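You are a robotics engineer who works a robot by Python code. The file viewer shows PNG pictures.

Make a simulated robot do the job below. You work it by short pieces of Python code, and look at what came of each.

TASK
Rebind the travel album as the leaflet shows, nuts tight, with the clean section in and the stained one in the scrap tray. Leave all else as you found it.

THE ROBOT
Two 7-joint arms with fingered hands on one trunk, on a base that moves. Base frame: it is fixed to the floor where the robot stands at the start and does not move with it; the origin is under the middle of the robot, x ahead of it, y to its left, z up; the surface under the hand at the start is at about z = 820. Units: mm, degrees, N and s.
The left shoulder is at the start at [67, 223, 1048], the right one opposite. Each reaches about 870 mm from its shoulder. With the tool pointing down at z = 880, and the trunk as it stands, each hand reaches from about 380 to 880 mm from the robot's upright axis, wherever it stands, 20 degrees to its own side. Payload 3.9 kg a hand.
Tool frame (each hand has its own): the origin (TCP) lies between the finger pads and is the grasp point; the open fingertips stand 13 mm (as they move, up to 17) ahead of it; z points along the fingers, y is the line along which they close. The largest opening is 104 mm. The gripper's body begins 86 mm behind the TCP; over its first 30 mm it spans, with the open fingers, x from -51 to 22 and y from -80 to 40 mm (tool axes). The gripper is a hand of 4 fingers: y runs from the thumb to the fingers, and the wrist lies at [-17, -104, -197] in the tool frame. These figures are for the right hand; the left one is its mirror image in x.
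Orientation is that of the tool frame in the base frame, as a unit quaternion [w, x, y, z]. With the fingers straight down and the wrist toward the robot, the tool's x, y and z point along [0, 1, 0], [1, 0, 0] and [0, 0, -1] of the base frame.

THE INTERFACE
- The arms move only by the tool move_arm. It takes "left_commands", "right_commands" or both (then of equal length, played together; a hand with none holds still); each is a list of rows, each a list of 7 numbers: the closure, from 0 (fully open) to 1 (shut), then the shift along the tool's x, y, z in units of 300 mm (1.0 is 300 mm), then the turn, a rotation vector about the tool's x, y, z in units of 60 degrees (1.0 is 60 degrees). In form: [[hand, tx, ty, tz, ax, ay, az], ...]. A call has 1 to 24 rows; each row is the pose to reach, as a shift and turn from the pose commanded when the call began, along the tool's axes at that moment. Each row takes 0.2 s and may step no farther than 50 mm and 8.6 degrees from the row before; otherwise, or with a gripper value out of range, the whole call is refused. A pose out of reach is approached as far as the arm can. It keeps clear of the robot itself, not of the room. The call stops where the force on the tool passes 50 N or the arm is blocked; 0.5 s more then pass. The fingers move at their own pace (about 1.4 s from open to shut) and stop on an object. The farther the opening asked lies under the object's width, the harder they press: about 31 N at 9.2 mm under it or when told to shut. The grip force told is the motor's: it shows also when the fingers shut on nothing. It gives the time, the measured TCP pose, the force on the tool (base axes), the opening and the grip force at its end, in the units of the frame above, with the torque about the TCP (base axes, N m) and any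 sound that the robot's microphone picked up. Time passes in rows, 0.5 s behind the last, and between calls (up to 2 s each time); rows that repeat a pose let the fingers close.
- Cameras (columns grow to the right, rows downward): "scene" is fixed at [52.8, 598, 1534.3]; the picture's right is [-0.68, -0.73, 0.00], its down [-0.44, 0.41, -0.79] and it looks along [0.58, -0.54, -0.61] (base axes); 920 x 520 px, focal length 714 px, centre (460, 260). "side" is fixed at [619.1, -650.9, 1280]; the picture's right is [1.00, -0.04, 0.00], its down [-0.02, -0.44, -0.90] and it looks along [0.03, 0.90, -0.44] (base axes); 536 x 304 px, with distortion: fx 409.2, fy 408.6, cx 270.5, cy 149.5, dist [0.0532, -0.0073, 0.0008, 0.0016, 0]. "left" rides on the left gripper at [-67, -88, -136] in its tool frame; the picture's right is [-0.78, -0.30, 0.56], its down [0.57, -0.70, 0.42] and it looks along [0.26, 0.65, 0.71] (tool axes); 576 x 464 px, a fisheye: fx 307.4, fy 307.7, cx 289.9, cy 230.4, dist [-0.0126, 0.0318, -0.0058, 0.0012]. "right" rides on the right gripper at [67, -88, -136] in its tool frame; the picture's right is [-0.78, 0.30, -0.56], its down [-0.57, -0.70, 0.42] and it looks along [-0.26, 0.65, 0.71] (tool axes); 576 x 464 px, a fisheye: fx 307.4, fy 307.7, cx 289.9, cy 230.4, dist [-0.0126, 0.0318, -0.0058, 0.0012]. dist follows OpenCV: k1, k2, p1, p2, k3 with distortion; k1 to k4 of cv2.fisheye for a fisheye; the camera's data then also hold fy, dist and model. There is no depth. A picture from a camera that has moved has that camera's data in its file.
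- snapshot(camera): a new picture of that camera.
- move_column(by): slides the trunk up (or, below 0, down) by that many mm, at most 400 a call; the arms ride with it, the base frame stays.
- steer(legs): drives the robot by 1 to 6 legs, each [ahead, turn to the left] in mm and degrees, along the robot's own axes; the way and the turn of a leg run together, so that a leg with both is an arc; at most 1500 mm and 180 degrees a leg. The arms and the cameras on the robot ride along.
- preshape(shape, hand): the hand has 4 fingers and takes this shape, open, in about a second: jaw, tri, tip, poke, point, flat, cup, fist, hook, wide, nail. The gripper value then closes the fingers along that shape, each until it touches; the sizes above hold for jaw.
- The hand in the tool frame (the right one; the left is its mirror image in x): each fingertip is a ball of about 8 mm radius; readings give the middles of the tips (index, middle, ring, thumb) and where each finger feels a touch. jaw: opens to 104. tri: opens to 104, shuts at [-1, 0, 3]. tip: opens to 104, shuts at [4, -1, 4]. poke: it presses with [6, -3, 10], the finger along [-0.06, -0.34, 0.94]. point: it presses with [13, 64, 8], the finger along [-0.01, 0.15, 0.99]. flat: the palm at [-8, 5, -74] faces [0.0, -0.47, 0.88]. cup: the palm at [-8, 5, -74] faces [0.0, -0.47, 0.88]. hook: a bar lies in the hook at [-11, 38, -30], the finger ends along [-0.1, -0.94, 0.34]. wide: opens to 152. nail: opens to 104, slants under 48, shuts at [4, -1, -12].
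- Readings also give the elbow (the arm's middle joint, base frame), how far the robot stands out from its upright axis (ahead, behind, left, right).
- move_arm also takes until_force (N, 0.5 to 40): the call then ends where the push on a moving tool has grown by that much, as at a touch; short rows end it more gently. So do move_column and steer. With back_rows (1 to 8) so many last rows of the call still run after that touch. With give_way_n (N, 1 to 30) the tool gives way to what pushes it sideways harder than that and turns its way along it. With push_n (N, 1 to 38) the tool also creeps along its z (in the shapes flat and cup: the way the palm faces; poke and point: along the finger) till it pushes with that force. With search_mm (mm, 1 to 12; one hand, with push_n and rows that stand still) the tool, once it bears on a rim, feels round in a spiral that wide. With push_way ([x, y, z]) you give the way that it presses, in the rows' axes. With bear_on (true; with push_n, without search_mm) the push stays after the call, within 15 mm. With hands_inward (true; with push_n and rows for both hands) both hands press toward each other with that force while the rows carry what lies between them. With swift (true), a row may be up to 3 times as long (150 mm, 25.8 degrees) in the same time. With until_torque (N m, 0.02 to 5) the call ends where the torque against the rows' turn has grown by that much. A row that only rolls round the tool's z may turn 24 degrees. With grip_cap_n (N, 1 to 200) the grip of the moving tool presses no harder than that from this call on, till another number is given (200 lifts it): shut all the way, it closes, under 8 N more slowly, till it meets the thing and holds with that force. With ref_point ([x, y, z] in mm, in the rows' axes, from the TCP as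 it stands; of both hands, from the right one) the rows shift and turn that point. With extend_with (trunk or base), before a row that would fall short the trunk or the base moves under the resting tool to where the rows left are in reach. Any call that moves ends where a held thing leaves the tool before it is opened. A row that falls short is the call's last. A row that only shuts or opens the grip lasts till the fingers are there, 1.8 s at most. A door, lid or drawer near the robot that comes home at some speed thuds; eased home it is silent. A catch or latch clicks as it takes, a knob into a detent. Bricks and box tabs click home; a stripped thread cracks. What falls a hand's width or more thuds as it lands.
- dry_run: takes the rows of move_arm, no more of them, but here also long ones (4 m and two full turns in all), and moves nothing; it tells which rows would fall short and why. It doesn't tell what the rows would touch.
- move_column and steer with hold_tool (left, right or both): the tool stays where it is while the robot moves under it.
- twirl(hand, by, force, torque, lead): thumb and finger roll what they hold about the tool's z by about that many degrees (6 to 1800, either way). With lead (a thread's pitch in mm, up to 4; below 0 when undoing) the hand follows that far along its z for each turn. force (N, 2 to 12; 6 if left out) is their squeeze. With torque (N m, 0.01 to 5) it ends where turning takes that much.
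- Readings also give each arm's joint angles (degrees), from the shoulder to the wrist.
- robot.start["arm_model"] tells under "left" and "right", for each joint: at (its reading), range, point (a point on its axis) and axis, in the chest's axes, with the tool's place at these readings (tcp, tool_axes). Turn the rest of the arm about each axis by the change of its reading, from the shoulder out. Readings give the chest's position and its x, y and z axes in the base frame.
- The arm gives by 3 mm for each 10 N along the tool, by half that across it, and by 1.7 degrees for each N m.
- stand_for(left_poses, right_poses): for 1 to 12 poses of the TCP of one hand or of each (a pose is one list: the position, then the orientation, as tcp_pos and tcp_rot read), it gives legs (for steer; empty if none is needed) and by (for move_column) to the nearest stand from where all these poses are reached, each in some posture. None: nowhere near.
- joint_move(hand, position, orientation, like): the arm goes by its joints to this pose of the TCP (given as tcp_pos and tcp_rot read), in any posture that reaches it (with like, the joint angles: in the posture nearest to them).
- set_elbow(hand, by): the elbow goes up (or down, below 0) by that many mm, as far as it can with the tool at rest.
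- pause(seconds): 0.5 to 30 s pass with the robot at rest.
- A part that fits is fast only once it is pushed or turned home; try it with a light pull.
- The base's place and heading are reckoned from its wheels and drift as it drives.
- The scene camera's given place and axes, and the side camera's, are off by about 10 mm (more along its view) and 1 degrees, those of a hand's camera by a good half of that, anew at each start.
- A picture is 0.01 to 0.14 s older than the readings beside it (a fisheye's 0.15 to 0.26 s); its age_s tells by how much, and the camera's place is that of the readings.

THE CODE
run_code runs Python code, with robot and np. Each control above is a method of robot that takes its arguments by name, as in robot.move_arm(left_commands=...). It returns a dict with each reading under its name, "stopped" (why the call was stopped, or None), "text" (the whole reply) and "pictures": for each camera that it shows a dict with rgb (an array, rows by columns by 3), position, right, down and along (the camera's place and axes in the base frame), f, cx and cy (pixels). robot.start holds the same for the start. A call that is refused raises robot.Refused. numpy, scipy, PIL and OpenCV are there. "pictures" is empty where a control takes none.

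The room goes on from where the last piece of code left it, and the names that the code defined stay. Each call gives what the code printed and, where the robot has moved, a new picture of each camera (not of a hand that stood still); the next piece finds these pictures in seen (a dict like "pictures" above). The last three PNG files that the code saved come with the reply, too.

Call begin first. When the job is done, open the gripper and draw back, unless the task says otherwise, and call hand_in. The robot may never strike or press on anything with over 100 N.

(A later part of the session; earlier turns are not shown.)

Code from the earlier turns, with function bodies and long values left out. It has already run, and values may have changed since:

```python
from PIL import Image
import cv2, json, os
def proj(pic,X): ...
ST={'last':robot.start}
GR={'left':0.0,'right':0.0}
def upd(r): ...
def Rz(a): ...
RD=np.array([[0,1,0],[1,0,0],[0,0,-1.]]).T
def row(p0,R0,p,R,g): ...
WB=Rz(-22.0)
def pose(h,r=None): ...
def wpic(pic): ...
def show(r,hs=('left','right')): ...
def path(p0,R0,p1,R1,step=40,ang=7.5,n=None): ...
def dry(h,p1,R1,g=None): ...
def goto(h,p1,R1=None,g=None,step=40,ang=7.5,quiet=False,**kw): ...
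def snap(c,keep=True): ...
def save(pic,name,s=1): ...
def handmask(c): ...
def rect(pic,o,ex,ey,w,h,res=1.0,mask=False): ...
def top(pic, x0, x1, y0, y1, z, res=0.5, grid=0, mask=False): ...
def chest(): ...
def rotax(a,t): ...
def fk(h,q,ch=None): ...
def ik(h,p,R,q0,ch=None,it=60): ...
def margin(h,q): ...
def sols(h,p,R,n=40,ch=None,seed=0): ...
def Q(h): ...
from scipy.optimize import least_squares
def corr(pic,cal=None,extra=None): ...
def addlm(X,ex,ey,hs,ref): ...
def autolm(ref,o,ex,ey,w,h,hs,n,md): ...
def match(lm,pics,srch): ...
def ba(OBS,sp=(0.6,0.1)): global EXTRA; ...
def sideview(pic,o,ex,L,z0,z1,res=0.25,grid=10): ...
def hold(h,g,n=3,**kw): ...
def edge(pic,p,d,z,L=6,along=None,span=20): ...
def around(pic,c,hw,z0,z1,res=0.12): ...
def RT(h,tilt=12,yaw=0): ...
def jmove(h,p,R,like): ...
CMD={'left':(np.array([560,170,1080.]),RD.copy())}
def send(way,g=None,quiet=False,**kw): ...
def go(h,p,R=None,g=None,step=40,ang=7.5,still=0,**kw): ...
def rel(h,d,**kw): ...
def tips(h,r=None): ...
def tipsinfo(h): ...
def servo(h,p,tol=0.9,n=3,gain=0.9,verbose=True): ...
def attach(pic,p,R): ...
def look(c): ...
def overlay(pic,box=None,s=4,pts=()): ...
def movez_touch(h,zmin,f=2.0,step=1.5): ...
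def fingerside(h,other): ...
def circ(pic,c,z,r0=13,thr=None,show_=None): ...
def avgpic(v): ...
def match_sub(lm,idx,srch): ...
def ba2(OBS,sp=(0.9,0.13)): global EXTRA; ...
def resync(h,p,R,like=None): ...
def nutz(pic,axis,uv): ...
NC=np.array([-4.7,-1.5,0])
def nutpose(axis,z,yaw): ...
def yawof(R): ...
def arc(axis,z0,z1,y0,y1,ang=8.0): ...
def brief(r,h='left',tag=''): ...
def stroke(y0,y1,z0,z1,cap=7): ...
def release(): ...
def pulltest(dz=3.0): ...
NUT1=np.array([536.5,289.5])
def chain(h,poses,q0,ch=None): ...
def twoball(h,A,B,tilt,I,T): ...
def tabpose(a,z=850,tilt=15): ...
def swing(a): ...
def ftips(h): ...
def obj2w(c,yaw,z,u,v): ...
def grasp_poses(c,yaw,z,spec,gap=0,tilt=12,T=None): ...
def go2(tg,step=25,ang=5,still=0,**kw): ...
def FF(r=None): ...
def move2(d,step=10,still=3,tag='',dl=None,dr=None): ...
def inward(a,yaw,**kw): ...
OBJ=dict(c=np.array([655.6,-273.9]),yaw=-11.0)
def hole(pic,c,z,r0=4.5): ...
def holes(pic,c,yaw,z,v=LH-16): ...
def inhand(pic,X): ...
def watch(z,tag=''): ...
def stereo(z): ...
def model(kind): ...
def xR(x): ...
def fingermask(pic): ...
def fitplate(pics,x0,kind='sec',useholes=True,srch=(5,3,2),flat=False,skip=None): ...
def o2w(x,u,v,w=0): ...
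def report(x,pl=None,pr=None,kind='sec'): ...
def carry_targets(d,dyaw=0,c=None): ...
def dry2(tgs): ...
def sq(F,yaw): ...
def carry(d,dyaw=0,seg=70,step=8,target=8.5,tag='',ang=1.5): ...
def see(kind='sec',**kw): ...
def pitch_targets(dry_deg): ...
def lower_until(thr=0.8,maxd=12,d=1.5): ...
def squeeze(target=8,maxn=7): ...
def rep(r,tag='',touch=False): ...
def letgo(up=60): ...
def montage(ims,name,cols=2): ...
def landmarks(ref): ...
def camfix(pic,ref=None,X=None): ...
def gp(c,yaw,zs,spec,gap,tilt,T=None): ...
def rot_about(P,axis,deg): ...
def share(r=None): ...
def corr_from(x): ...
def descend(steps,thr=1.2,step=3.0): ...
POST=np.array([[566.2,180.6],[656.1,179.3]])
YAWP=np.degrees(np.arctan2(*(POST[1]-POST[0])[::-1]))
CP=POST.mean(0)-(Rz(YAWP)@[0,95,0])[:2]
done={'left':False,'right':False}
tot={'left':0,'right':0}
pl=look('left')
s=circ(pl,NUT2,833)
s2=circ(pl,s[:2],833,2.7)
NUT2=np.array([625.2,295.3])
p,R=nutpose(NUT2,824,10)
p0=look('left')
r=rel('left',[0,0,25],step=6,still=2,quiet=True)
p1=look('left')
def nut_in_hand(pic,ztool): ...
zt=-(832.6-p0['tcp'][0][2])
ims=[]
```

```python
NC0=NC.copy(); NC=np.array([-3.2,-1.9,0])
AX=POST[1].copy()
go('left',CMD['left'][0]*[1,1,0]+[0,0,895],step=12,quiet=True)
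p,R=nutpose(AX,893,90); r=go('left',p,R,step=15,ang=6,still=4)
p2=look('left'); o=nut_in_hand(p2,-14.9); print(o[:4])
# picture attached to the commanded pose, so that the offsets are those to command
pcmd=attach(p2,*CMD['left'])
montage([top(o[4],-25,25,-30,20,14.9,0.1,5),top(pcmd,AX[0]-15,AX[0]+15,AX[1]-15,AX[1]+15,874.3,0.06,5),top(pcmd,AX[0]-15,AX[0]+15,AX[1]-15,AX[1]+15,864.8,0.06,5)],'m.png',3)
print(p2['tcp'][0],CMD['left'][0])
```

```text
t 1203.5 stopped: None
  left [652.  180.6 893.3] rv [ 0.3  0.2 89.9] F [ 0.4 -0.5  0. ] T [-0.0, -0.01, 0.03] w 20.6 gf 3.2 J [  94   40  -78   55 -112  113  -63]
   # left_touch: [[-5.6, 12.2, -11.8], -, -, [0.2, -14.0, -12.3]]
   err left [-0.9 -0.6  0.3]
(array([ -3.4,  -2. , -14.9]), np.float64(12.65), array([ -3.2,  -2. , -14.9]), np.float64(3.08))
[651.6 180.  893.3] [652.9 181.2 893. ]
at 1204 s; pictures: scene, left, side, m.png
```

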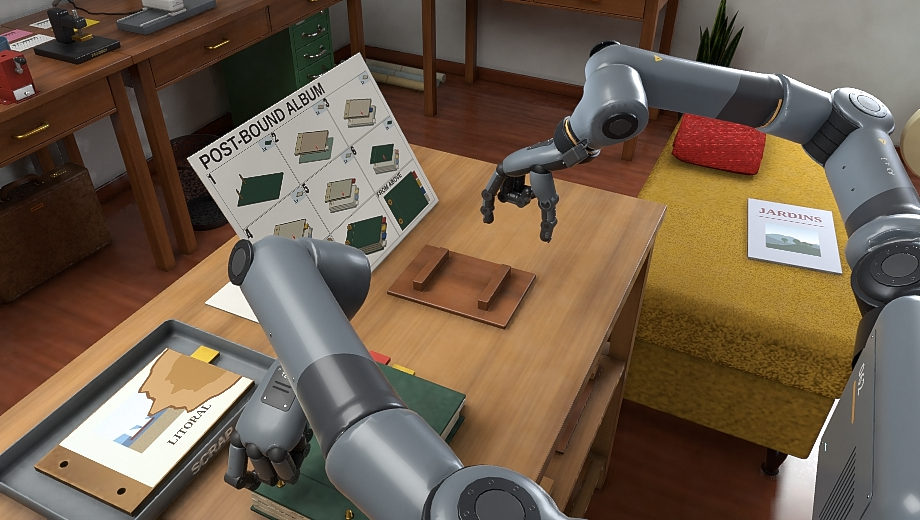

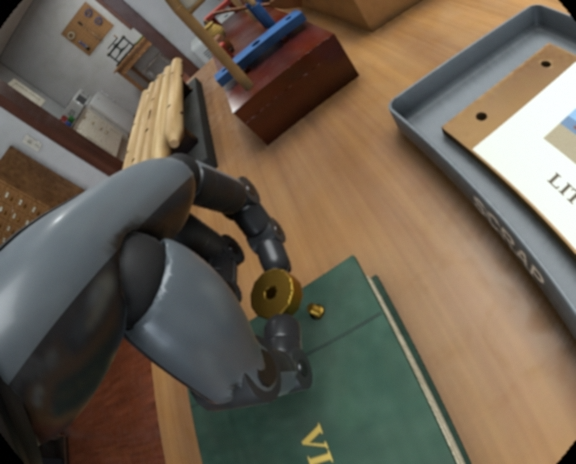

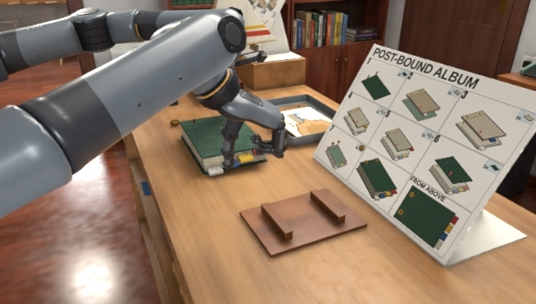

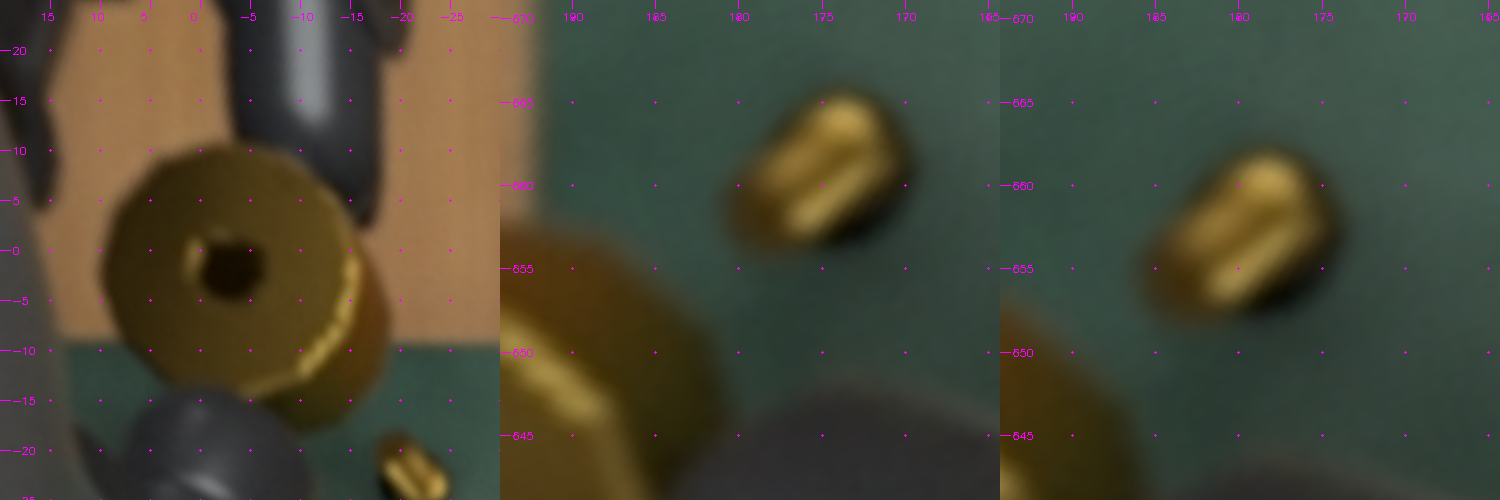

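```python
AX=np.array([658.2,178.4])
p,R=nutpose(AX,875,90); r=go('left',p,R,step=6,still=2,quiet=True); brief(r)
for z in (873,871.5,870,868.5,867,866,865):
    p,R=nutpose(AX,z,90); r=go('left',p,R,step=1.5,still=3,quiet=True); F,T=brief(r,tag='z %.1f'%z)
    if F[2]>1.5: break
p3=look('left'); o=nut_in_hand(p3,-14.9); print(o[:4])
montage([top(o[4],-35,25,-35,20,14.9,0.1,5),overlay(p3,(200,220,380,400),3)],'m.png',2)
```

```text
t 1204.8 p [654.4 179.  875.9] F [ 0.3  0.  -0.8] Tz -0.01 w 20.6 gf 3.5  
z 873.0 t 1205.9 p [654.1 180.7 872.6] F [-0.2  0.1 -0.9] Tz 0.03 w 20.6 gf 2.8  
z 871.5 t 1206.8 p [655.2 180.7 871.3] F [-0.1  0.1 -0.5] Tz -0.01 w 20.6 gf 2.7  
z 870.0 t 1207.7 p [655.6 180.1 870.3] F [-0.1  0.4  0.2] Tz -0.03 w 20.7 gf 3.4  
z 868.5 t 1208.8 p [655.7 180.2 867.4] F [ 1.1  1.  -0.8] Tz -0.01 w 20.6 gf 3.4  
z 867.0 t 1210.0 p [655.9 179.8 866.9] F [ 1.1  2.6 -0.3] Tz 0.02 w 20.0 gf 6.9  
z 866.0 t 1210.9 p [656.3 180.2 865.6] F [2.2 1.8 0.3] Tz 0.01 w 19.8 gf 7.2  
z 865.0 t 1211.8 p [656.3 180.2 865.1] F [2.5 1.8 1.4] Tz -0.02 w 20.2 gf 6.7  
(array([ -1.1,  -0.8, -14.9]), np.float64(12.74), array([ -0.9,  -0.7, -14.9]), np.float64(3.03))
at 1212 s; pictures: scene, left, side, m.png
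```

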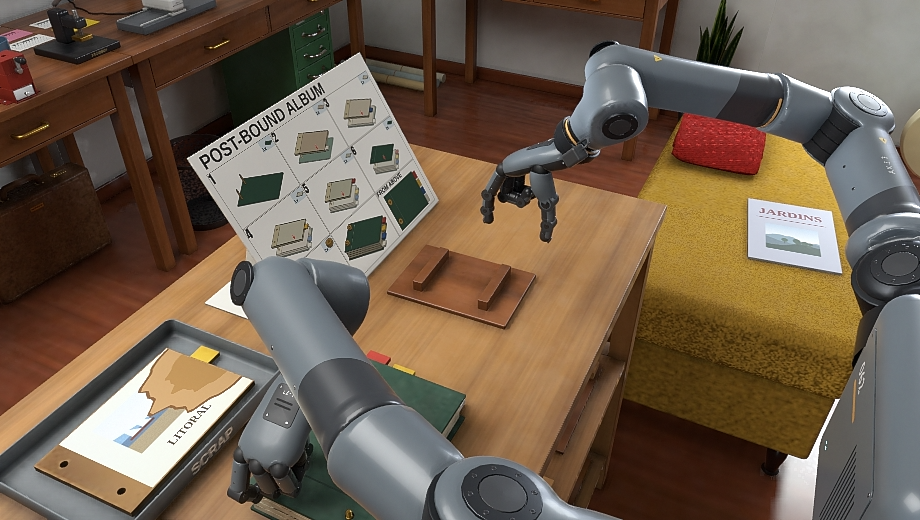

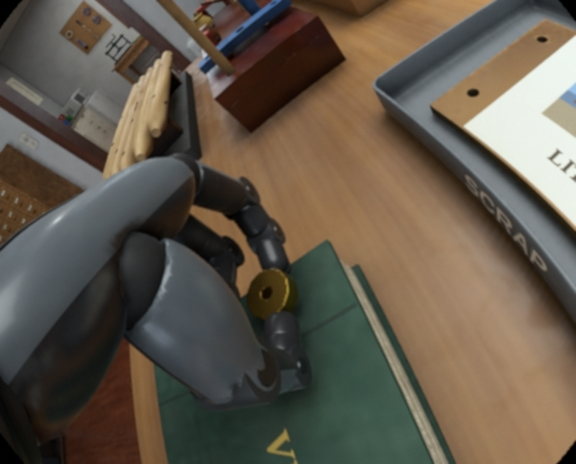

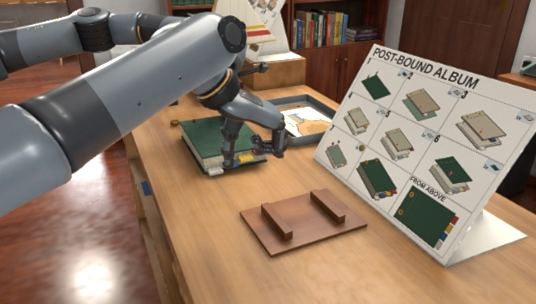

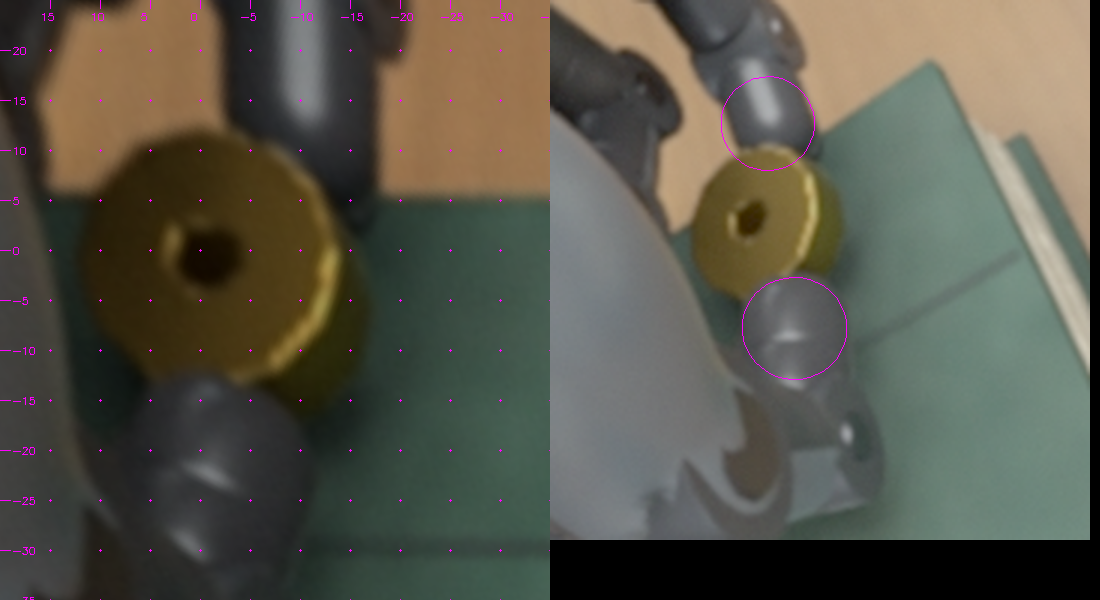

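```python
AX=np.array([658.7,178.8])
for a,b,z0,z1 in ((90,45,865,864.8),(45,-5,864.8,864.6)):
    r=send({'left':arc(AX,z0,z1,a,b)+[nutpose(AX,z1,b)]*3},quiet=True); brief(r,tag=' turned')
p3=look('left')
r=hold('left',0.62,4); brief(r,tag='open')
p4=look('left'); pc=attach(p4,*CMD['left'])
for z in (880,882,884): print(z,circ(pc,AX,z,13),circ(pc,AX,z,2.9))
montage([top(attach(p3,*CMD['left']),AX[0]-30,AX[0]+30,AX[1]-30,AX[1]+30,882,0.12,5),top(pc,AX[0]-30,AX[0]+30,AX[1]-30,AX[1]+30,882,0.12,5)],'m.png',2)
pr=look('right'); ps=look('side'); pc_=look('scene')
Image.fromarray(cv2.resize(pc_['rgb'][440:520,240:380],None,fx=6,fy=6,interpolation=cv2.INTER_CUBIC)).save('m2.png')
```

```text
turned t 1213.7 p [657.5 181.2 864.8] F [-0.6 -2.7  1.9] Tz 0.04 w 20.1 gf 7.1  
 turned t 1215.8 p [659.  180.9 865.3] F [-3.1 -2.8  2.5] Tz 0.03 w 19.2 gf 6.7  
open t 1218.0 p [660.7 181.2 864.6] F [-0.7 -0.5  0.6] Tz 0.02 w 39.8 gf 0.0  
880 [658.4 182.8  13.7] [658.8 181.5   3.3]
882 [656.9 181.7  13.5] [657.4 180.4   3.2]
884 [655.4 180.6  13.2] [658.9 178.7   3.2]
at 1218 s; pictures: scene, left, side, m.png, m2.png
```

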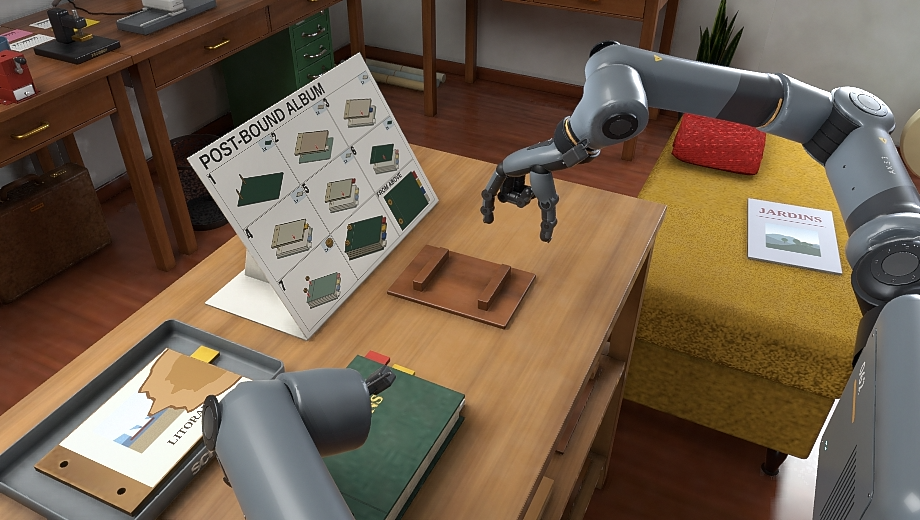

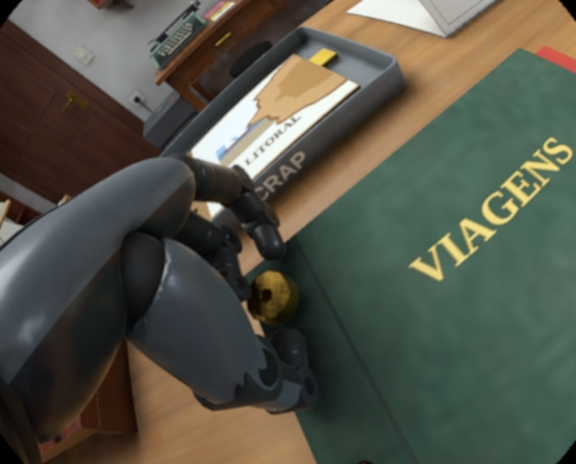

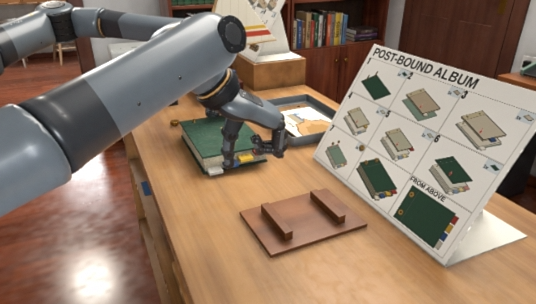

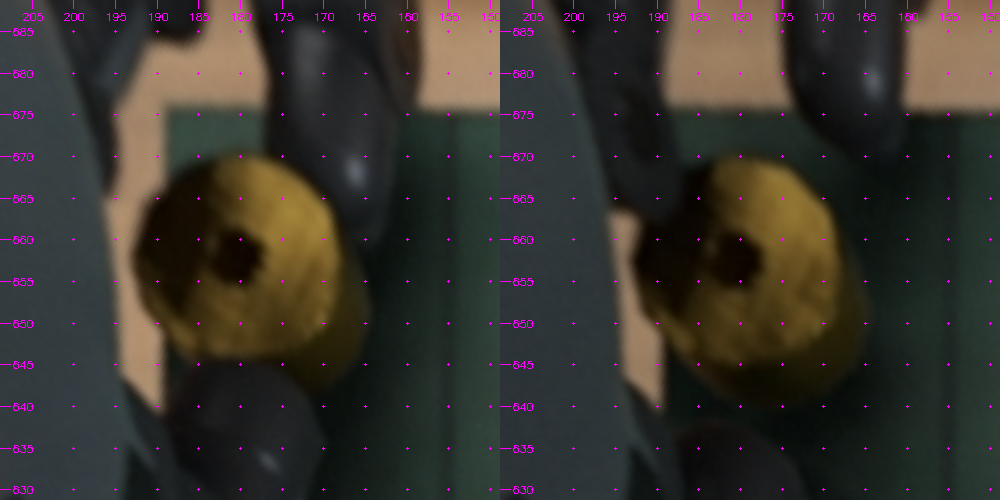

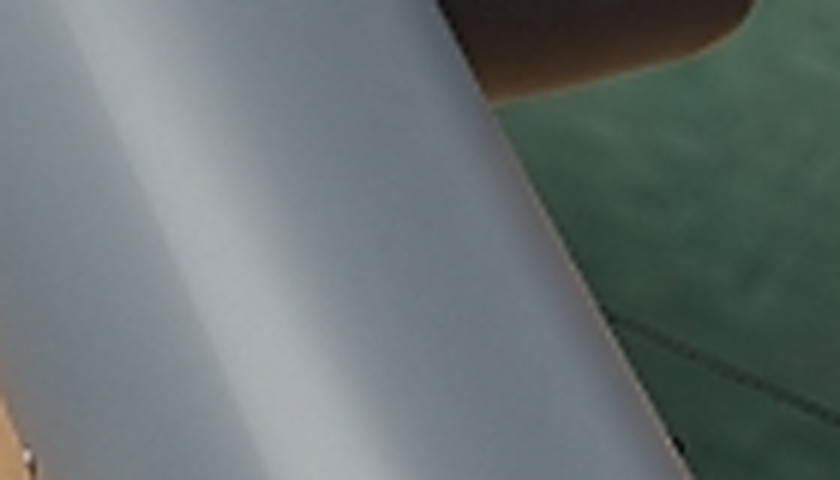

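```python
NC=NC0.copy(); AX=np.array([658.0,179.4]); NZ=864.8; TURN=95
def cw(y0=95,y1=-5,cap=7,dz=0.3,adapt=True,**kw):
    global NZ,TURN,AX
    cur=yawof(CMD['left'][1]); zc=CMD['left'][0][2]
    r=send({'left':arc(AX,zc,NZ,cur,y0)+[nutpose(AX,NZ,y0)]},g=0.64,quiet=True)
    r=hold('left',1.0,5,grip_cap_n=cap); F0,T0_=brief(r,tag=' shut  ')
    z1=max(NZ-dz,862.4)
    r=send({'left':arc(AX,NZ,z1,y0,y1)+[nutpose(AX,z1,y1)]*2},quiet=True,**kw); F1,T1=brief(r,tag=' turned')
    NZ=z1; TURN+=y0-yawof(pose('left')[1])
    if adapt: AX=AX+np.clip(0.12*(F0[:2]+F1[:2]),-0.5,0.5)
    return r
for i in range(5):
    r=cw()
    if r['stopped']: break
    if i==4: f=pulltest(); rel('left',[0,0,-3],step=1.5,quiet=True)
    release()
print(TURN,AX,NZ)
def nutlook(zs=(878,880,882)):
    global PN
    PN=look('left'); pc=attach(PN,*CMD['left'])
    for z in zs: print(z,circ(pc,AX,z,13),circ(pc,AX,z,2.9))
    return top(pc,AX[0]-30,AX[0]+30,AX[1]-30,AX[1]+30,zs[1],0.12,5)
hold('left',0.62,3); montage([nutlook()],'m.png',1)
```

```text
shut   t 1223.3 p [653.3 180.2 864.4] F [0.2 1.  0.1] Tz 0.01 w 19.9 gf 7.2  
 turned t 1226.5 p [660.2 183.4 864.5] F [-1.8 -0.7  0.2] Tz 0.03 w 19.2 gf 7.3  
 shut   t 1233.3 p [652.1 180.3 864.3] F [-0.1 -0.   0. ] Tz -0.01 w 19.7 gf 6.3  
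 turned t 1236.4 p [659.8 183.6 864.9] F [-0.3  0.5  0.4] Tz 0.05 w 18.3 gf 6.4  
 shut   t 1243.0 p [652.9 180.6 863.9] F [0.2 0.6 0.2] Tz 0.02 w 19.1 gf 2.8  
 turned t 1246.4 p [660.2 185.  864.2] F [-0.9  0.2  0.3] Tz 0.0 w 19.5 gf 2.8  
 shut   t 1253.6 p [654.1 179.5 863.3] F [ 0.2  0.2 -0. ] Tz 0.0 w 20.1 gf 2.9  
 turned t 1257.1 p [660.5 183.7 864.7] F [-1.3 -1.3  0.2] Tz 0.03 w 18.2 gf 6.1  
 shut   t 1263.5 p [654.1 180.2 863.7] F [-0.1 -0.   0. ] Tz 0.0 w 20.9 gf 3.5  
 turned t 1266.8 p [659.9 184.9 864.2] F [-1.8 -1.6  0.1] Tz 0.04 w 19.2 gf 7.3  
  pull t 1268.1 p [659.1 184.2 865. ] F [-0.8 -2.1 -2.8] Tz 0.02 w 18.7 gf 7.0  
594.5054150878531 [657.3 179.3] 863.3000000000002
878 [658.2 179.7  12.7] [658.2 179.8   3.4]
880 [656.8 178.8  12.5] [656.8 178.8   3.3]
882 [655.3 177.9  12.3] [655.4 177.8   3.3]
at 1271 s; pictures: scene, left, side, m.png
```

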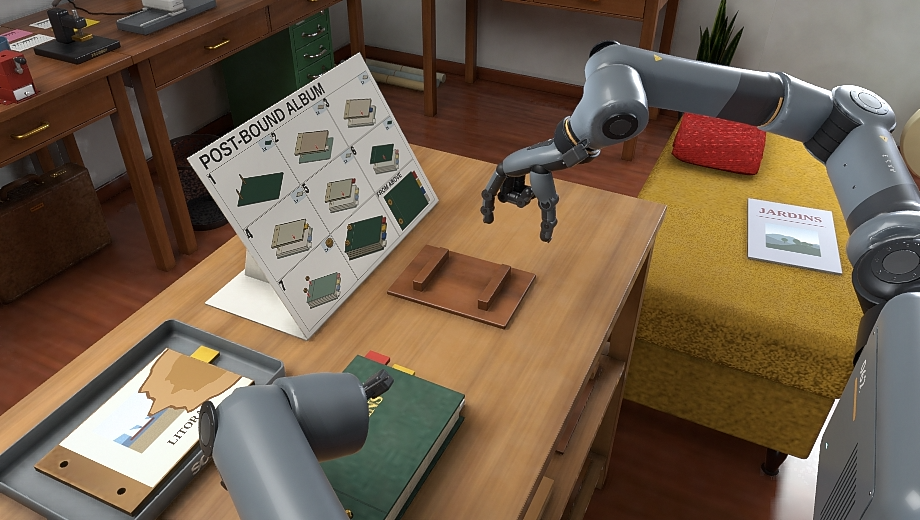

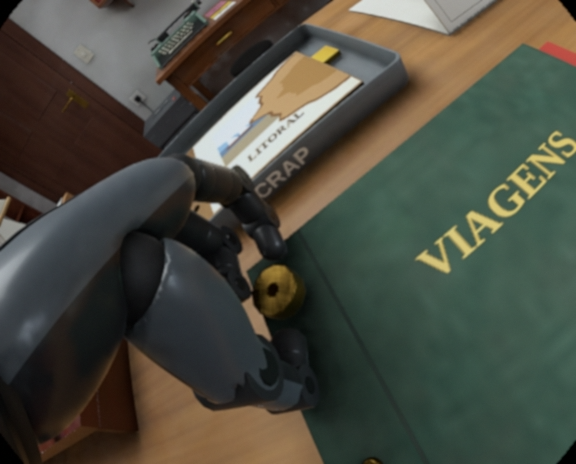

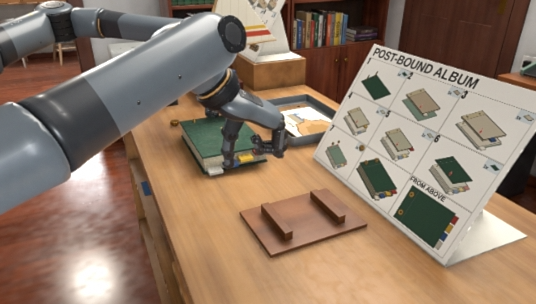

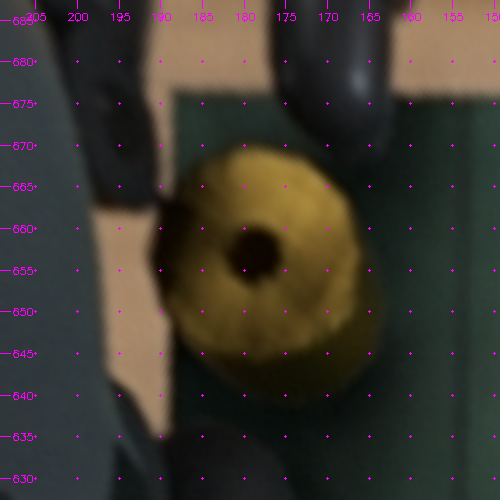

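```python
for i in range(11):
    r=cw(until_torque=0.12) if TURN>1150 else cw()
    Tz=(WB@np.array(r['left_wrist_torque']))[2]
    if r['stopped'] or abs(Tz)>0.1: break
    release()
print(TURN,AX,NZ,yawof(pose('left')[1]))
print(r['text'][-300:])
montage([nutlook((876,877.3,879))],'m.png',1)
```

```text
shut   t 1276.1 p [654.6 181.2 861.8] F [0.3 0.1 0. ] Tz -0.01 w 19.0 gf 3.1  
 turned t 1279.7 p [659.9 184.1 862.2] F [ 0.8  0.3 -0. ] Tz 0.05 w 19.4 gf 2.9  
 shut   t 1286.9 p [653.3 181.3 862.7] F [-0.   0.2 -0. ] Tz 0.0 w 20.4 gf 4.4  
 turned t 1290.0 p [659.7 182.9 864.6] F [-0.6 -2.  -0.1] Tz 0.01 w 18.5 gf 7.2  
 shut   t 1296.6 p [652.9 180.3 861.7] F [0.3 0.3 0.1] Tz 0.0 w 21.6 gf 3.4  
 turned t 1300.1 p [659.6 183.8 863.1] F [ 0.2 -0.6  0.5] Tz 0.0 w 20.5 gf 2.7  
 shut   t 1306.5 p [653.9 180.3 862.5] F [0.1 0.3 0.2] Tz 0.0 w 20.0 gf 3.2  
 turned t 1310.0 p [659.5 184.2 862.6] F [-0.5 -1.  -0.2] Tz 0.03 w 18.8 gf 2.9  
 shut   t 1316.9 p [652.8 179.6 863. ] F [0.2 0.7 0.1] Tz -0.01 w 20.2 gf 4.6  
 turned t 1320.4 p [660.5 183.5 861.8] F [-2.1 -1.5  0.7] Tz 0.01 w 19.1 gf 5.9  
 shut   t 1326.8 p [652.4 180.  861.9] F [-0.1  0.5  0.1] Tz -0.02 w 20.6 gf 3.3  
 turned t 1330.0 p [659.6 184.3 861.3] F [-0.4  0.  -0.1] Tz 0.01 w 20.1 gf 3.1  
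 shut   t 1336.6 p [653.2 181.2 862.8] F [0.1 0.3 0.1] Tz -0.04 w 19.2 gf 2.7  
 turned t 1340.1 p [660.1 183.8 862.2] F [1.4 0.5 0.2] Tz 0.04 w 19.1 gf 6.6  
 shut   t 1346.6 p [653.2 180.8 862.3] F [0.2 0.1 0.4] Tz -0.02 w 21.1 gf 3.2  
 turned t 1349.9 p [660.5 184.1 862.4] F [-0.6 -0.4  0.1] Tz 0.02 w 18.9 gf 3.0  
 shut   t 1356.6 p [654.7 181.1 862.9] F [ 0.1 -0.1  0.1] Tz 0.0 w 18.4 gf 6.2  
 turned t 1360.1 p [660.7 183.2 862.4] F [-0.8 -0.2  0.3] Tz 0.0 w 18.8 gf 3.5  
 shut   t 1366.5 p [652.3 180.  861.8] F [-0.2 -0.2  0.2] Tz 0.02 w 23.3 gf 6.7  
 turned t 1369.7 p [660.  184.7 862.5] F [ 0.1 -0.9  0.1] Tz 0.06 w 20.5 gf 7.2  
 shut   t 1376.7 p [652.6 181.7 862.7] F [0.4 0.4 0.2] Tz 0.0 w 20.8 gf 3.0  
 turned t 1380.2 p [660.  184.  861.4] F [-1.2 -1.8  0.2] Tz 0.08 w 19.4 gf 6.6  
1693.9803960181205 [657.1 178.6] 862.4 -4.913880641171678
allow a turn about the tool's z of: [10.0, -130.0]
trunk travel left (down, up): [-487.0, 453.0]
robot x, y, heading: [-0.3, -3.8, 21.7]
stands out: [719.0, 243.0, 494.0, 559.0]
chest position: [-0.2, 0.0, 1034.1]
chest axes: [[0.9283, 0.3717, 0.0], [-0.3717, 0.9283, 0.0004], [0.0001, -0.0003, 1.0]]
876 [658.2 179.4  12.8] [658.1 179.4   3.4]
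877.3 [657.2 178.8  12.7] [657.2 178.8   3.4]
879 [656.  178.   12.5] [656.  178.    3.4]
at 1382 s; pictures: scene, side, m.png
```

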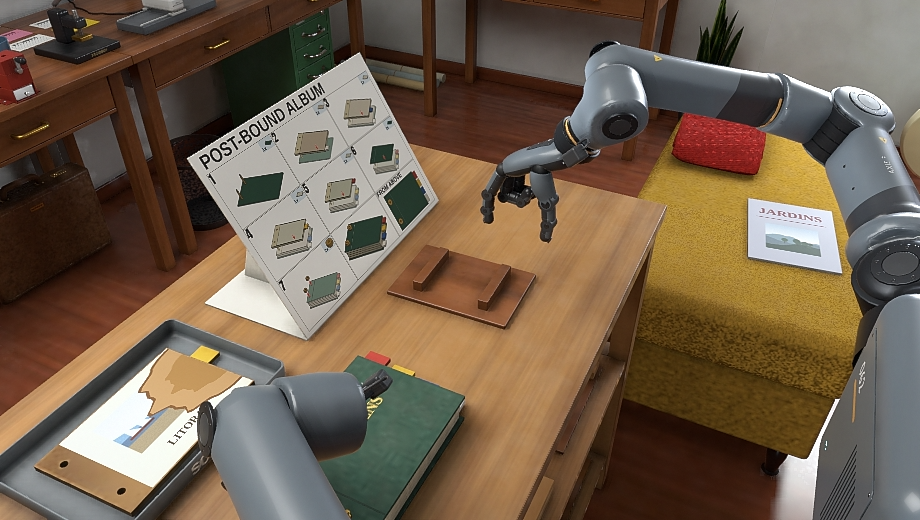

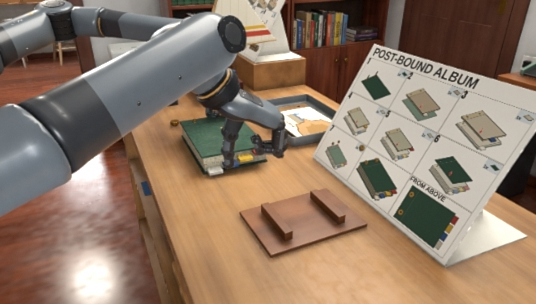

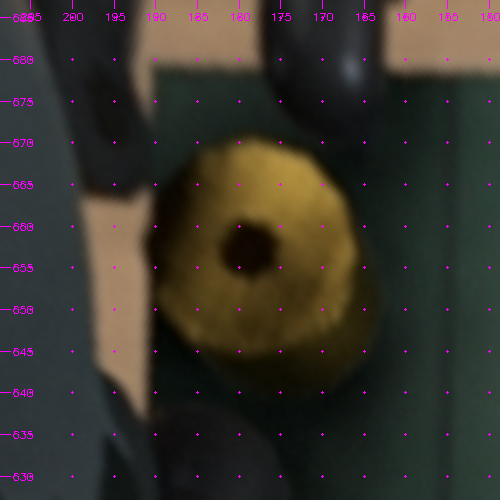

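```python
def phase(pic,c,z):
    """corner phase (deg, mod 30) of the 12-sided nut's top in W"""
    s=circ(pic,c,z,2.9); c=s[:2]
    th=np.radians(np.arange(0,360,2.5)); rr=np.arange(11,14.5,0.05)
    X=np.stack([c[0]+np.outer(np.cos(th),rr),c[1]+np.outer(np.sin(th),rr),np.full((len(th),len(rr)),z)],-1)
    uv=proj(pic,X.reshape(-1,3)).reshape(len(th),-1,2).astype(np.float32)
    g=cv2.remap(pic['rgb'].astype(np.float32),uv[...,0],uv[...,1],cv2.INTER_CUBIC); g=g[...,0]-0.5*g[...,2]
    d=-np.gradient(cv2.GaussianBlur(g,(0,0),sigmaX=4,sigmaY=0.01,borderType=cv2.BORDER_REPLICATE),axis=1); k=d.argmax(1); w=d.max(1).clip(0)*((k>2)&(k<len(rr)-3)); r=rr[k]
    A=np.c_[np.ones_like(th),np.cos(th),np.sin(th),np.cos(2*th),np.sin(2*th),np.cos(12*th),np.sin(12*th)]
    s=least_squares(lambda x:np.sqrt(w/w.max())*(A@x-r),np.r_[12.7,np.zeros(6)],loss='cauchy',f_scale=0.12).x
    return round(np.degrees(np.arctan2(s[6],s[5]))/12%30,1),round(np.hypot(s[5],s[6]),2)
def feel(y0,y1,cap,st=8,tmax=0.2):
    cur=yawof(CMD['left'][1]); zc=CMD['left'][0][2]
    r=send({'left':arc(AX,zc,NZ,cur,y0)+[nutpose(AX,NZ,y0)]},g=0.64,quiet=True)
    r=hold('left',1.0,6,grip_cap_n=cap); brief(r,tag=' shut  '); out=[]
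    y=y0
    while y>y1:
        y-=st; r=send({'left':[nutpose(AX,NZ,y+st/2),nutpose(AX,NZ,y)]+[nutpose(AX,NZ,y)]},quiet=True); F,T=brief(r,tag=' yaw %d (%.1f)'%(y,yawof(pose('left')[1])))
        p=look('left'); pc=attach(p,CMD['left'][0],p['tcp'][1]); print('      phase',phase(pc,AX,877.3),'tips',np.array(r['left_fingertips'])[[0,3]].tolist()); out.append(pc)
        for l in r['text'].split('\n'):
            if 'sound' in l or 'heard' in l or 'crack' in l or 'click' in l: print('   ##',l)
        if r['stopped'] or T[2]>tmax: break
    return out
print(phase(attach(PN,*CMD['left']),AX,877.3))
out=feel(70,-2,14)
montage([top(p,AX[0]-30,AX[0]+30,AX[1]-30,AX[1]+30,877.3,0.2,5) for p in out],'m.png',5)
```

```text
(np.float64(27.7), np.float64(0.15))
 shut   t 1387.0 p [654.9 182.1 862.3] F [0.6 0.2 0.2] Tz 0.04 w 19.8 gf 14.8  
 yaw 62 (62.2) t 1387.8 p [654.7 182.6 862.1] F [2.2 1.6 0.7] Tz 0.06 w 19.2 gf 13.7  
      phase (np.float64(25.1), np.float64(0.15)) tips [[-8.9, 16.7, -11.8], [-0.8, -19.9, -13.5]]
 yaw 54 (54.4) t 1388.5 p [655.7 183.8 862.7] F [1.9 2.1 0.7] Tz 0.11 w 18.7 gf 14.1  
      phase (np.float64(26.0), np.float64(0.17)) tips [[-8.5, 14.7, -11.9], [-1.5, -19.2, -13.0]]
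 yaw 46 (46.2) t 1389.4 p [656.1 184.  862.3] F [1.4 2.4 1.7] Tz 0.1 w 18.9 gf 14.0  
      phase (np.float64(22.9), np.float64(0.18)) tips [[-8.5, 14.7, -11.9], [-1.1, -18.7, -14.2]]
 yaw 38 (38.1) t 1390.1 p [655.7 184.8 862.7] F [2.1 2.1 0.9] Tz 0.15 w 18.8 gf 14.2  
      phase (np.float64(18.7), np.float64(0.11)) tips [[-8.5, 14.7, -11.9], [-2.1, -19.0, -14.5]]
 yaw 30 (30.2) t 1390.8 p [657.4 183.6 862.5] F [ 0.8 -0.1 -0.4] Tz 0.18 w 18.7 gf 13.4  
      phase (np.float64(11.1), np.float64(0.15)) tips [[-8.5, 14.7, -11.9], [-1.6, -19.4, -13.0]]
 yaw 22 (22.2) t 1391.5 p [657.7 183.2 862.5] F [-0.3  0.3  0.3] Tz 0.2 w 18.4 gf 13.6  
      phase (np.float64(5.8), np.float64(0.15)) tips [[-8.5, 14.7, -11.9], [-1.2, -19.1, -12.8]]
 yaw 14 (14.3) t 1392.2 p [658.2 183.4 862.5] F [0.6 0.2 0.1] Tz 0.16 w 18.4 gf 13.9  
      phase (np.float64(27.7), np.float64(0.12)) tips [[-8.5, 14.7, -11.9], [-1.2, -19.1, -12.8]]
 yaw 6 (6.2) t 1392.9 p [659.7 183.8 862.4] F [-0.  -0.6  0.7] Tz 0.13 w 18.3 gf 13.8  
      phase (np.float64(18.0), np.float64(0.13)) tips [[-8.5, 14.7, -11.9], [-0.2, -19.1, -13.9]]
 yaw -2 (-1.8) t 1393.7 p [660.  183.4 862.3] F [2.5 0.9 1.4] Tz 0.15 w 18.3 gf 13.8  
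      phase (np.float64(12.7), np.float64(0.13)) tips [[-8.5, 14.7, -11.9], [-0.2, -19.1, -13.9]]
at 1394 s; pictures: scene, left, side, m.png
```

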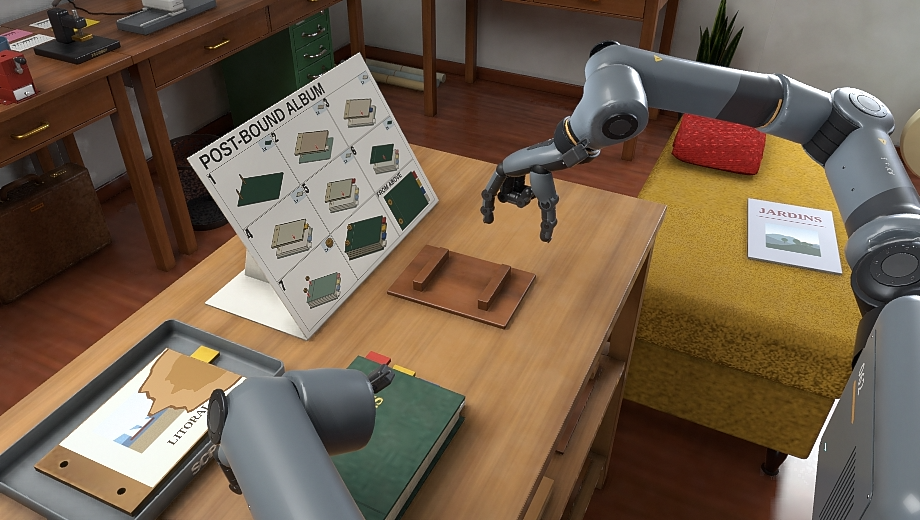

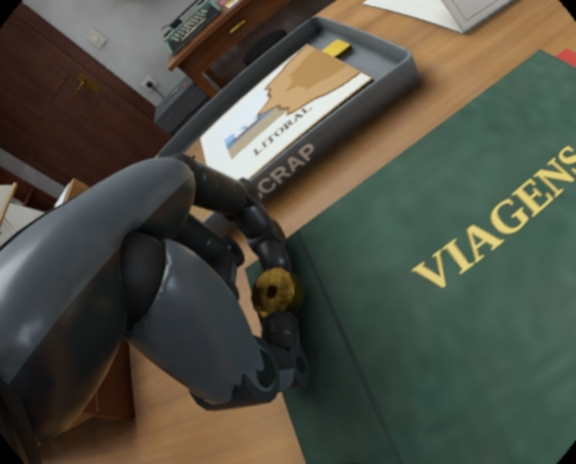

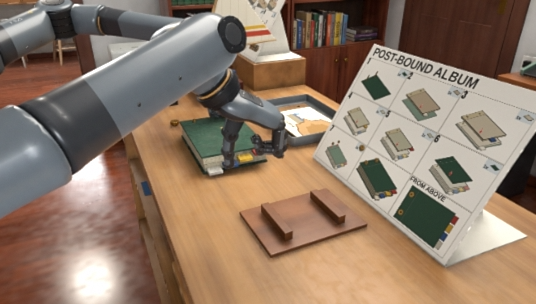

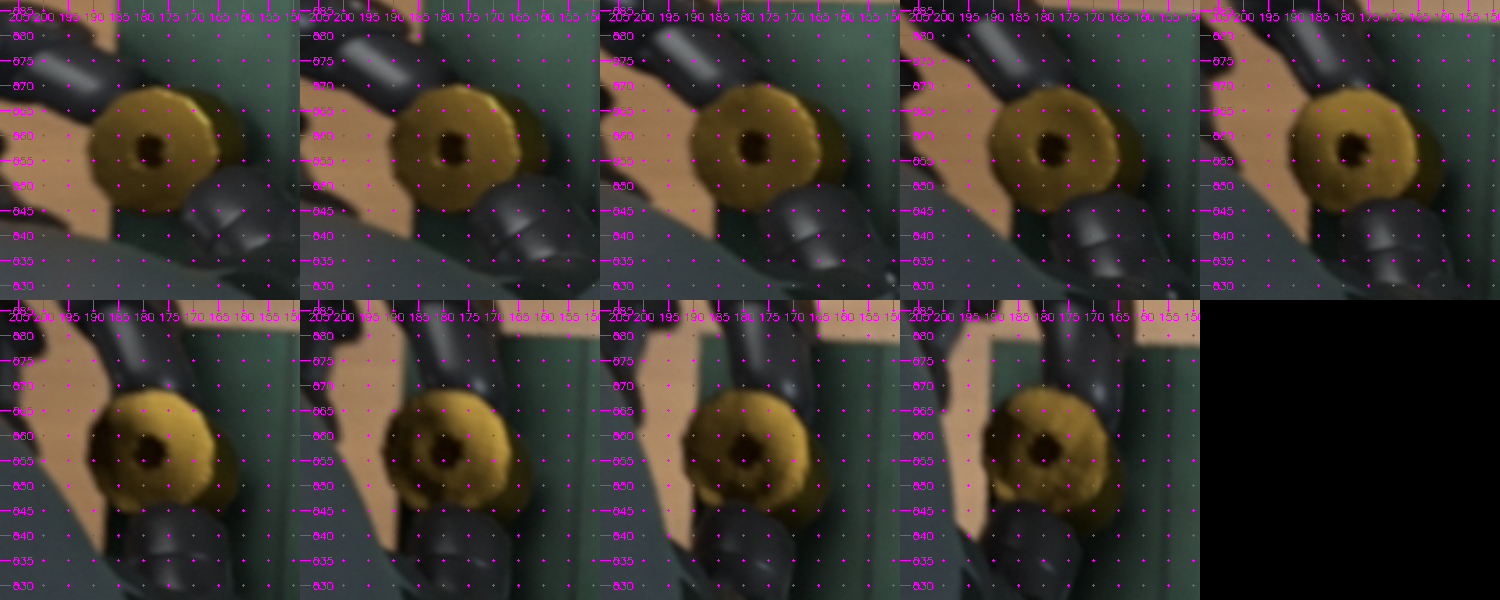

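```python
def Tmean(n=3):
    T=[]
    for i in range(n):
        r=upd(robot.move_arm(left_commands=[[GR['left'],0,0,0,0,0,0]])); F=WB@np.array(r['left_wrist_force']); t=WB@np.array(r['left_wrist_torque'])
        a=np.r_[AX,0]-pose('left')[0]; T.append(t[2]-(a[0]*F[1]-a[1]*F[0])/1000); noise(r)
    return np.mean(T)
def noise(r):
    known=('t:','left_','right_','trunk travel','robot x','stands out','chest','left joints','right joints')
    for l in r['text'].split('\n'):
        if l and not l.startswith(known): print('   ##',l)
def feel(y0,y1,cap,st=8,tmax=0.2):
    cur=yawof(CMD['left'][1]); zc=CMD['left'][0][2]
    r=hold('left',0.64,3)
    r=send({'left':arc(AX,zc,NZ,cur,y0)+[nutpose(AX,NZ,y0)]},g=0.64,quiet=True); print('zero %.3f'%Tmean())
    p=look('left'); print('      phase',phase(attach(p,CMD['left'][0],p['tcp'][1]),AX,877.3))
    r=hold('left',1.0,6,grip_cap_n=cap); brief(r,tag=' shut  '); out=[]
    y=y0
    while y>y1:
        y-=st; r=send({'left':[nutpose(AX,NZ,y+st/2),nutpose(AX,NZ,y)]},quiet=True); noise(r); T=Tmean(); F=WB@np.array(r['left_wrist_force'])
        p=look('left'); pc=attach(p,CMD['left'][0],p['tcp'][1]); print('yaw %d T %.3f F %s phase %s'%(y,T,F,[float(a) for a in phase(pc,AX,877.3)])); out.append(pc)
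        if r['stopped'] or T>tmax: break
    return out
out=feel(70,-2,16,tmax=0.23)
montage([top(p,AX[0]-30,AX[0]+30,AX[1]-30,AX[1]+30,877.3,0.2,5) for p in out],'m.png',5)
```

```text
zero -0.005
      phase (np.float64(12.2), np.float64(0.12))
 shut   t 1400.6 p [653.4 181.4 862.3] F [0.4 1.  0.1] Tz 0.05 w 21.1 gf 7.4  
yaw 62 T 0.018 F [1.9 3.  0.5] phase [12.2, 0.15]
yaw 54 T 0.085 F [ 0.7  1.2 -1.2] phase [10.4, 0.07]
yaw 46 T 0.145 F [1.9 1.1 0.2] phase [11.5, 0.16]
yaw 38 T 0.137 F [ 2.1  2.  -0.2] phase [9.0, 0.2]
yaw 30 T 0.171 F [ 1.5  0.5 -0.1] phase [2.3, 0.18]
yaw 22 T 0.232 F [ 2.8  1.3 -0.3] phase [28.8, 0.14]
at 1411 s; pictures: scene, left, side, m.png
```

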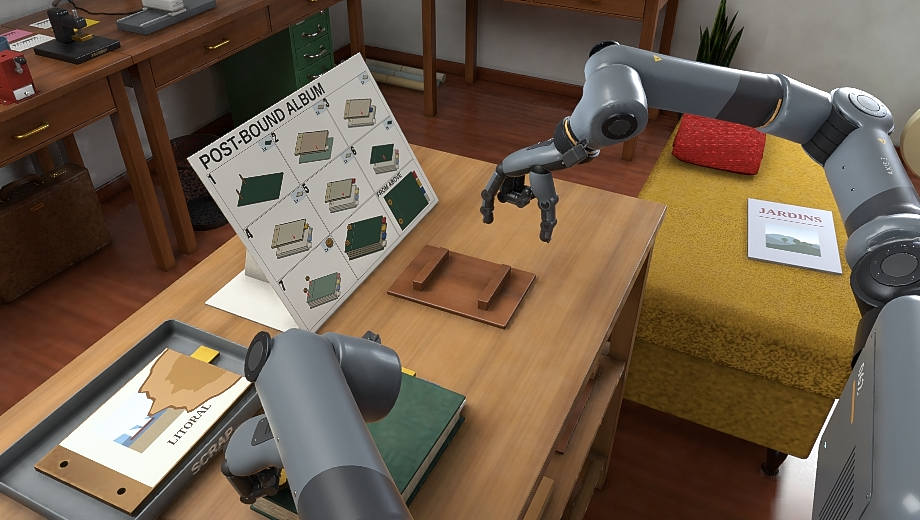

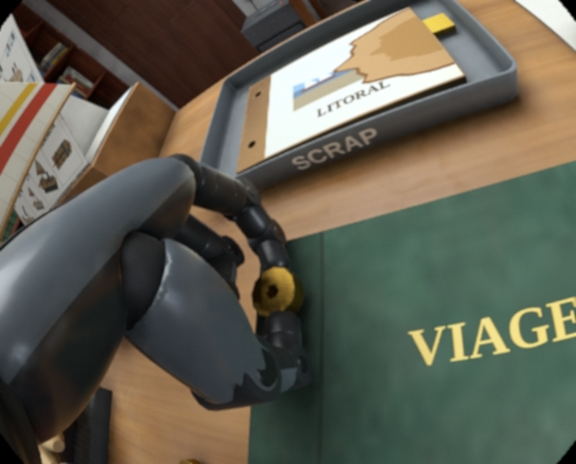

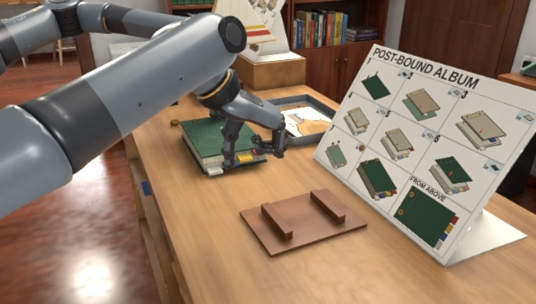

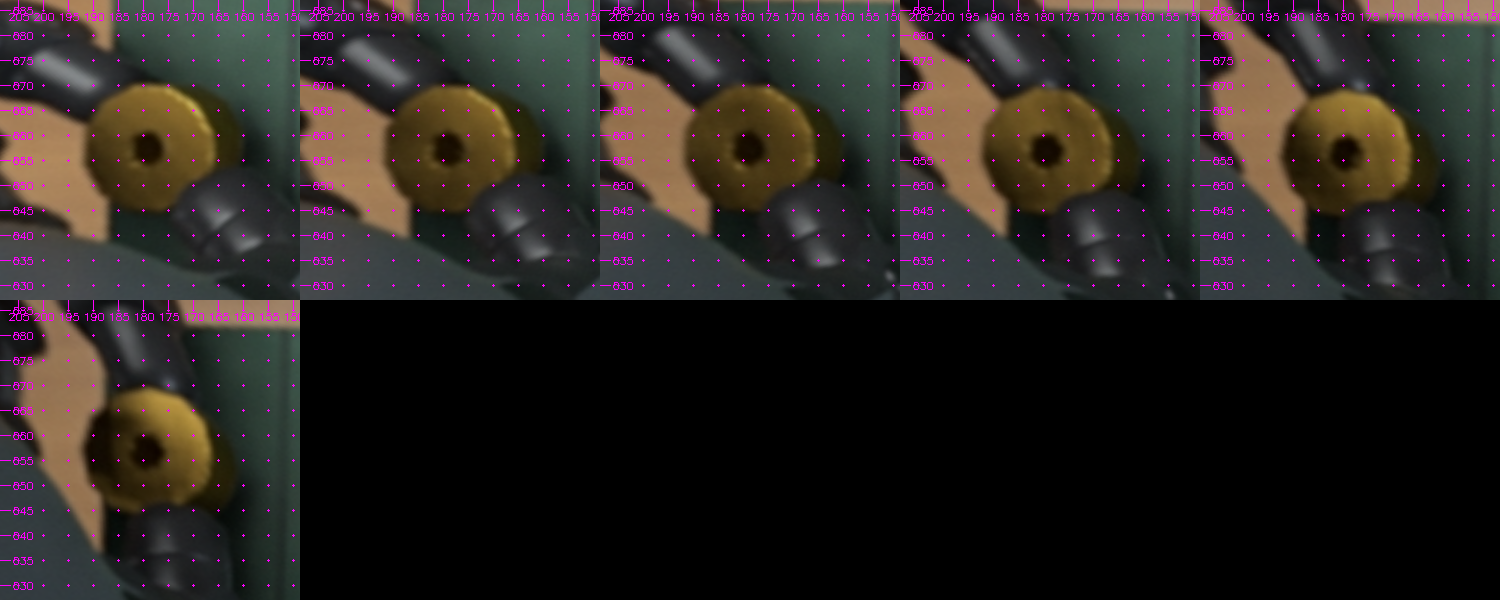

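```python
r=hold('left',0.62,4); noise(r)
rel('left',[0,0,32],step=10,quiet=True)
AXF=AX.copy()
p,R=nutpose(NUT1,895,10); go('left',p,R,step=20,quiet=True)
p,R=nutpose(NUT1,850,10); go('left',p,R,step=15,still=4)
pl=look('left'); pc=attach(pl,*CMD['left']); s=circ(pc,NUT1,833); s2=circ(pc,s[:2],833,2.9); print(s,s2,pl['tcp'][0],CMD['left'][0])
montage([top(pc,500,570,255,325,833,0.12,10),overlay(pl,(200,200,400,400),3)],'m.png')
```

```text
t 1417.7 stopped: None
  left [536.6 292.9 848.1] rv [-0.2  0.1 10.1] F [ 0.3 -0.1  0.1] T [0.02, 0.0, 0.02] w 39.6 gf 0.1 J [  86   99  -87  115 -106   54 -126]
   err left [-0.6 -1.5 -1.9]
[535.3 290.4  12.1] [535.7 290.7   3.3] [536.8 292.9 849. ] [537.2 294.4 850. ]
at 1418 s; pictures: scene, left, side, m.png
```

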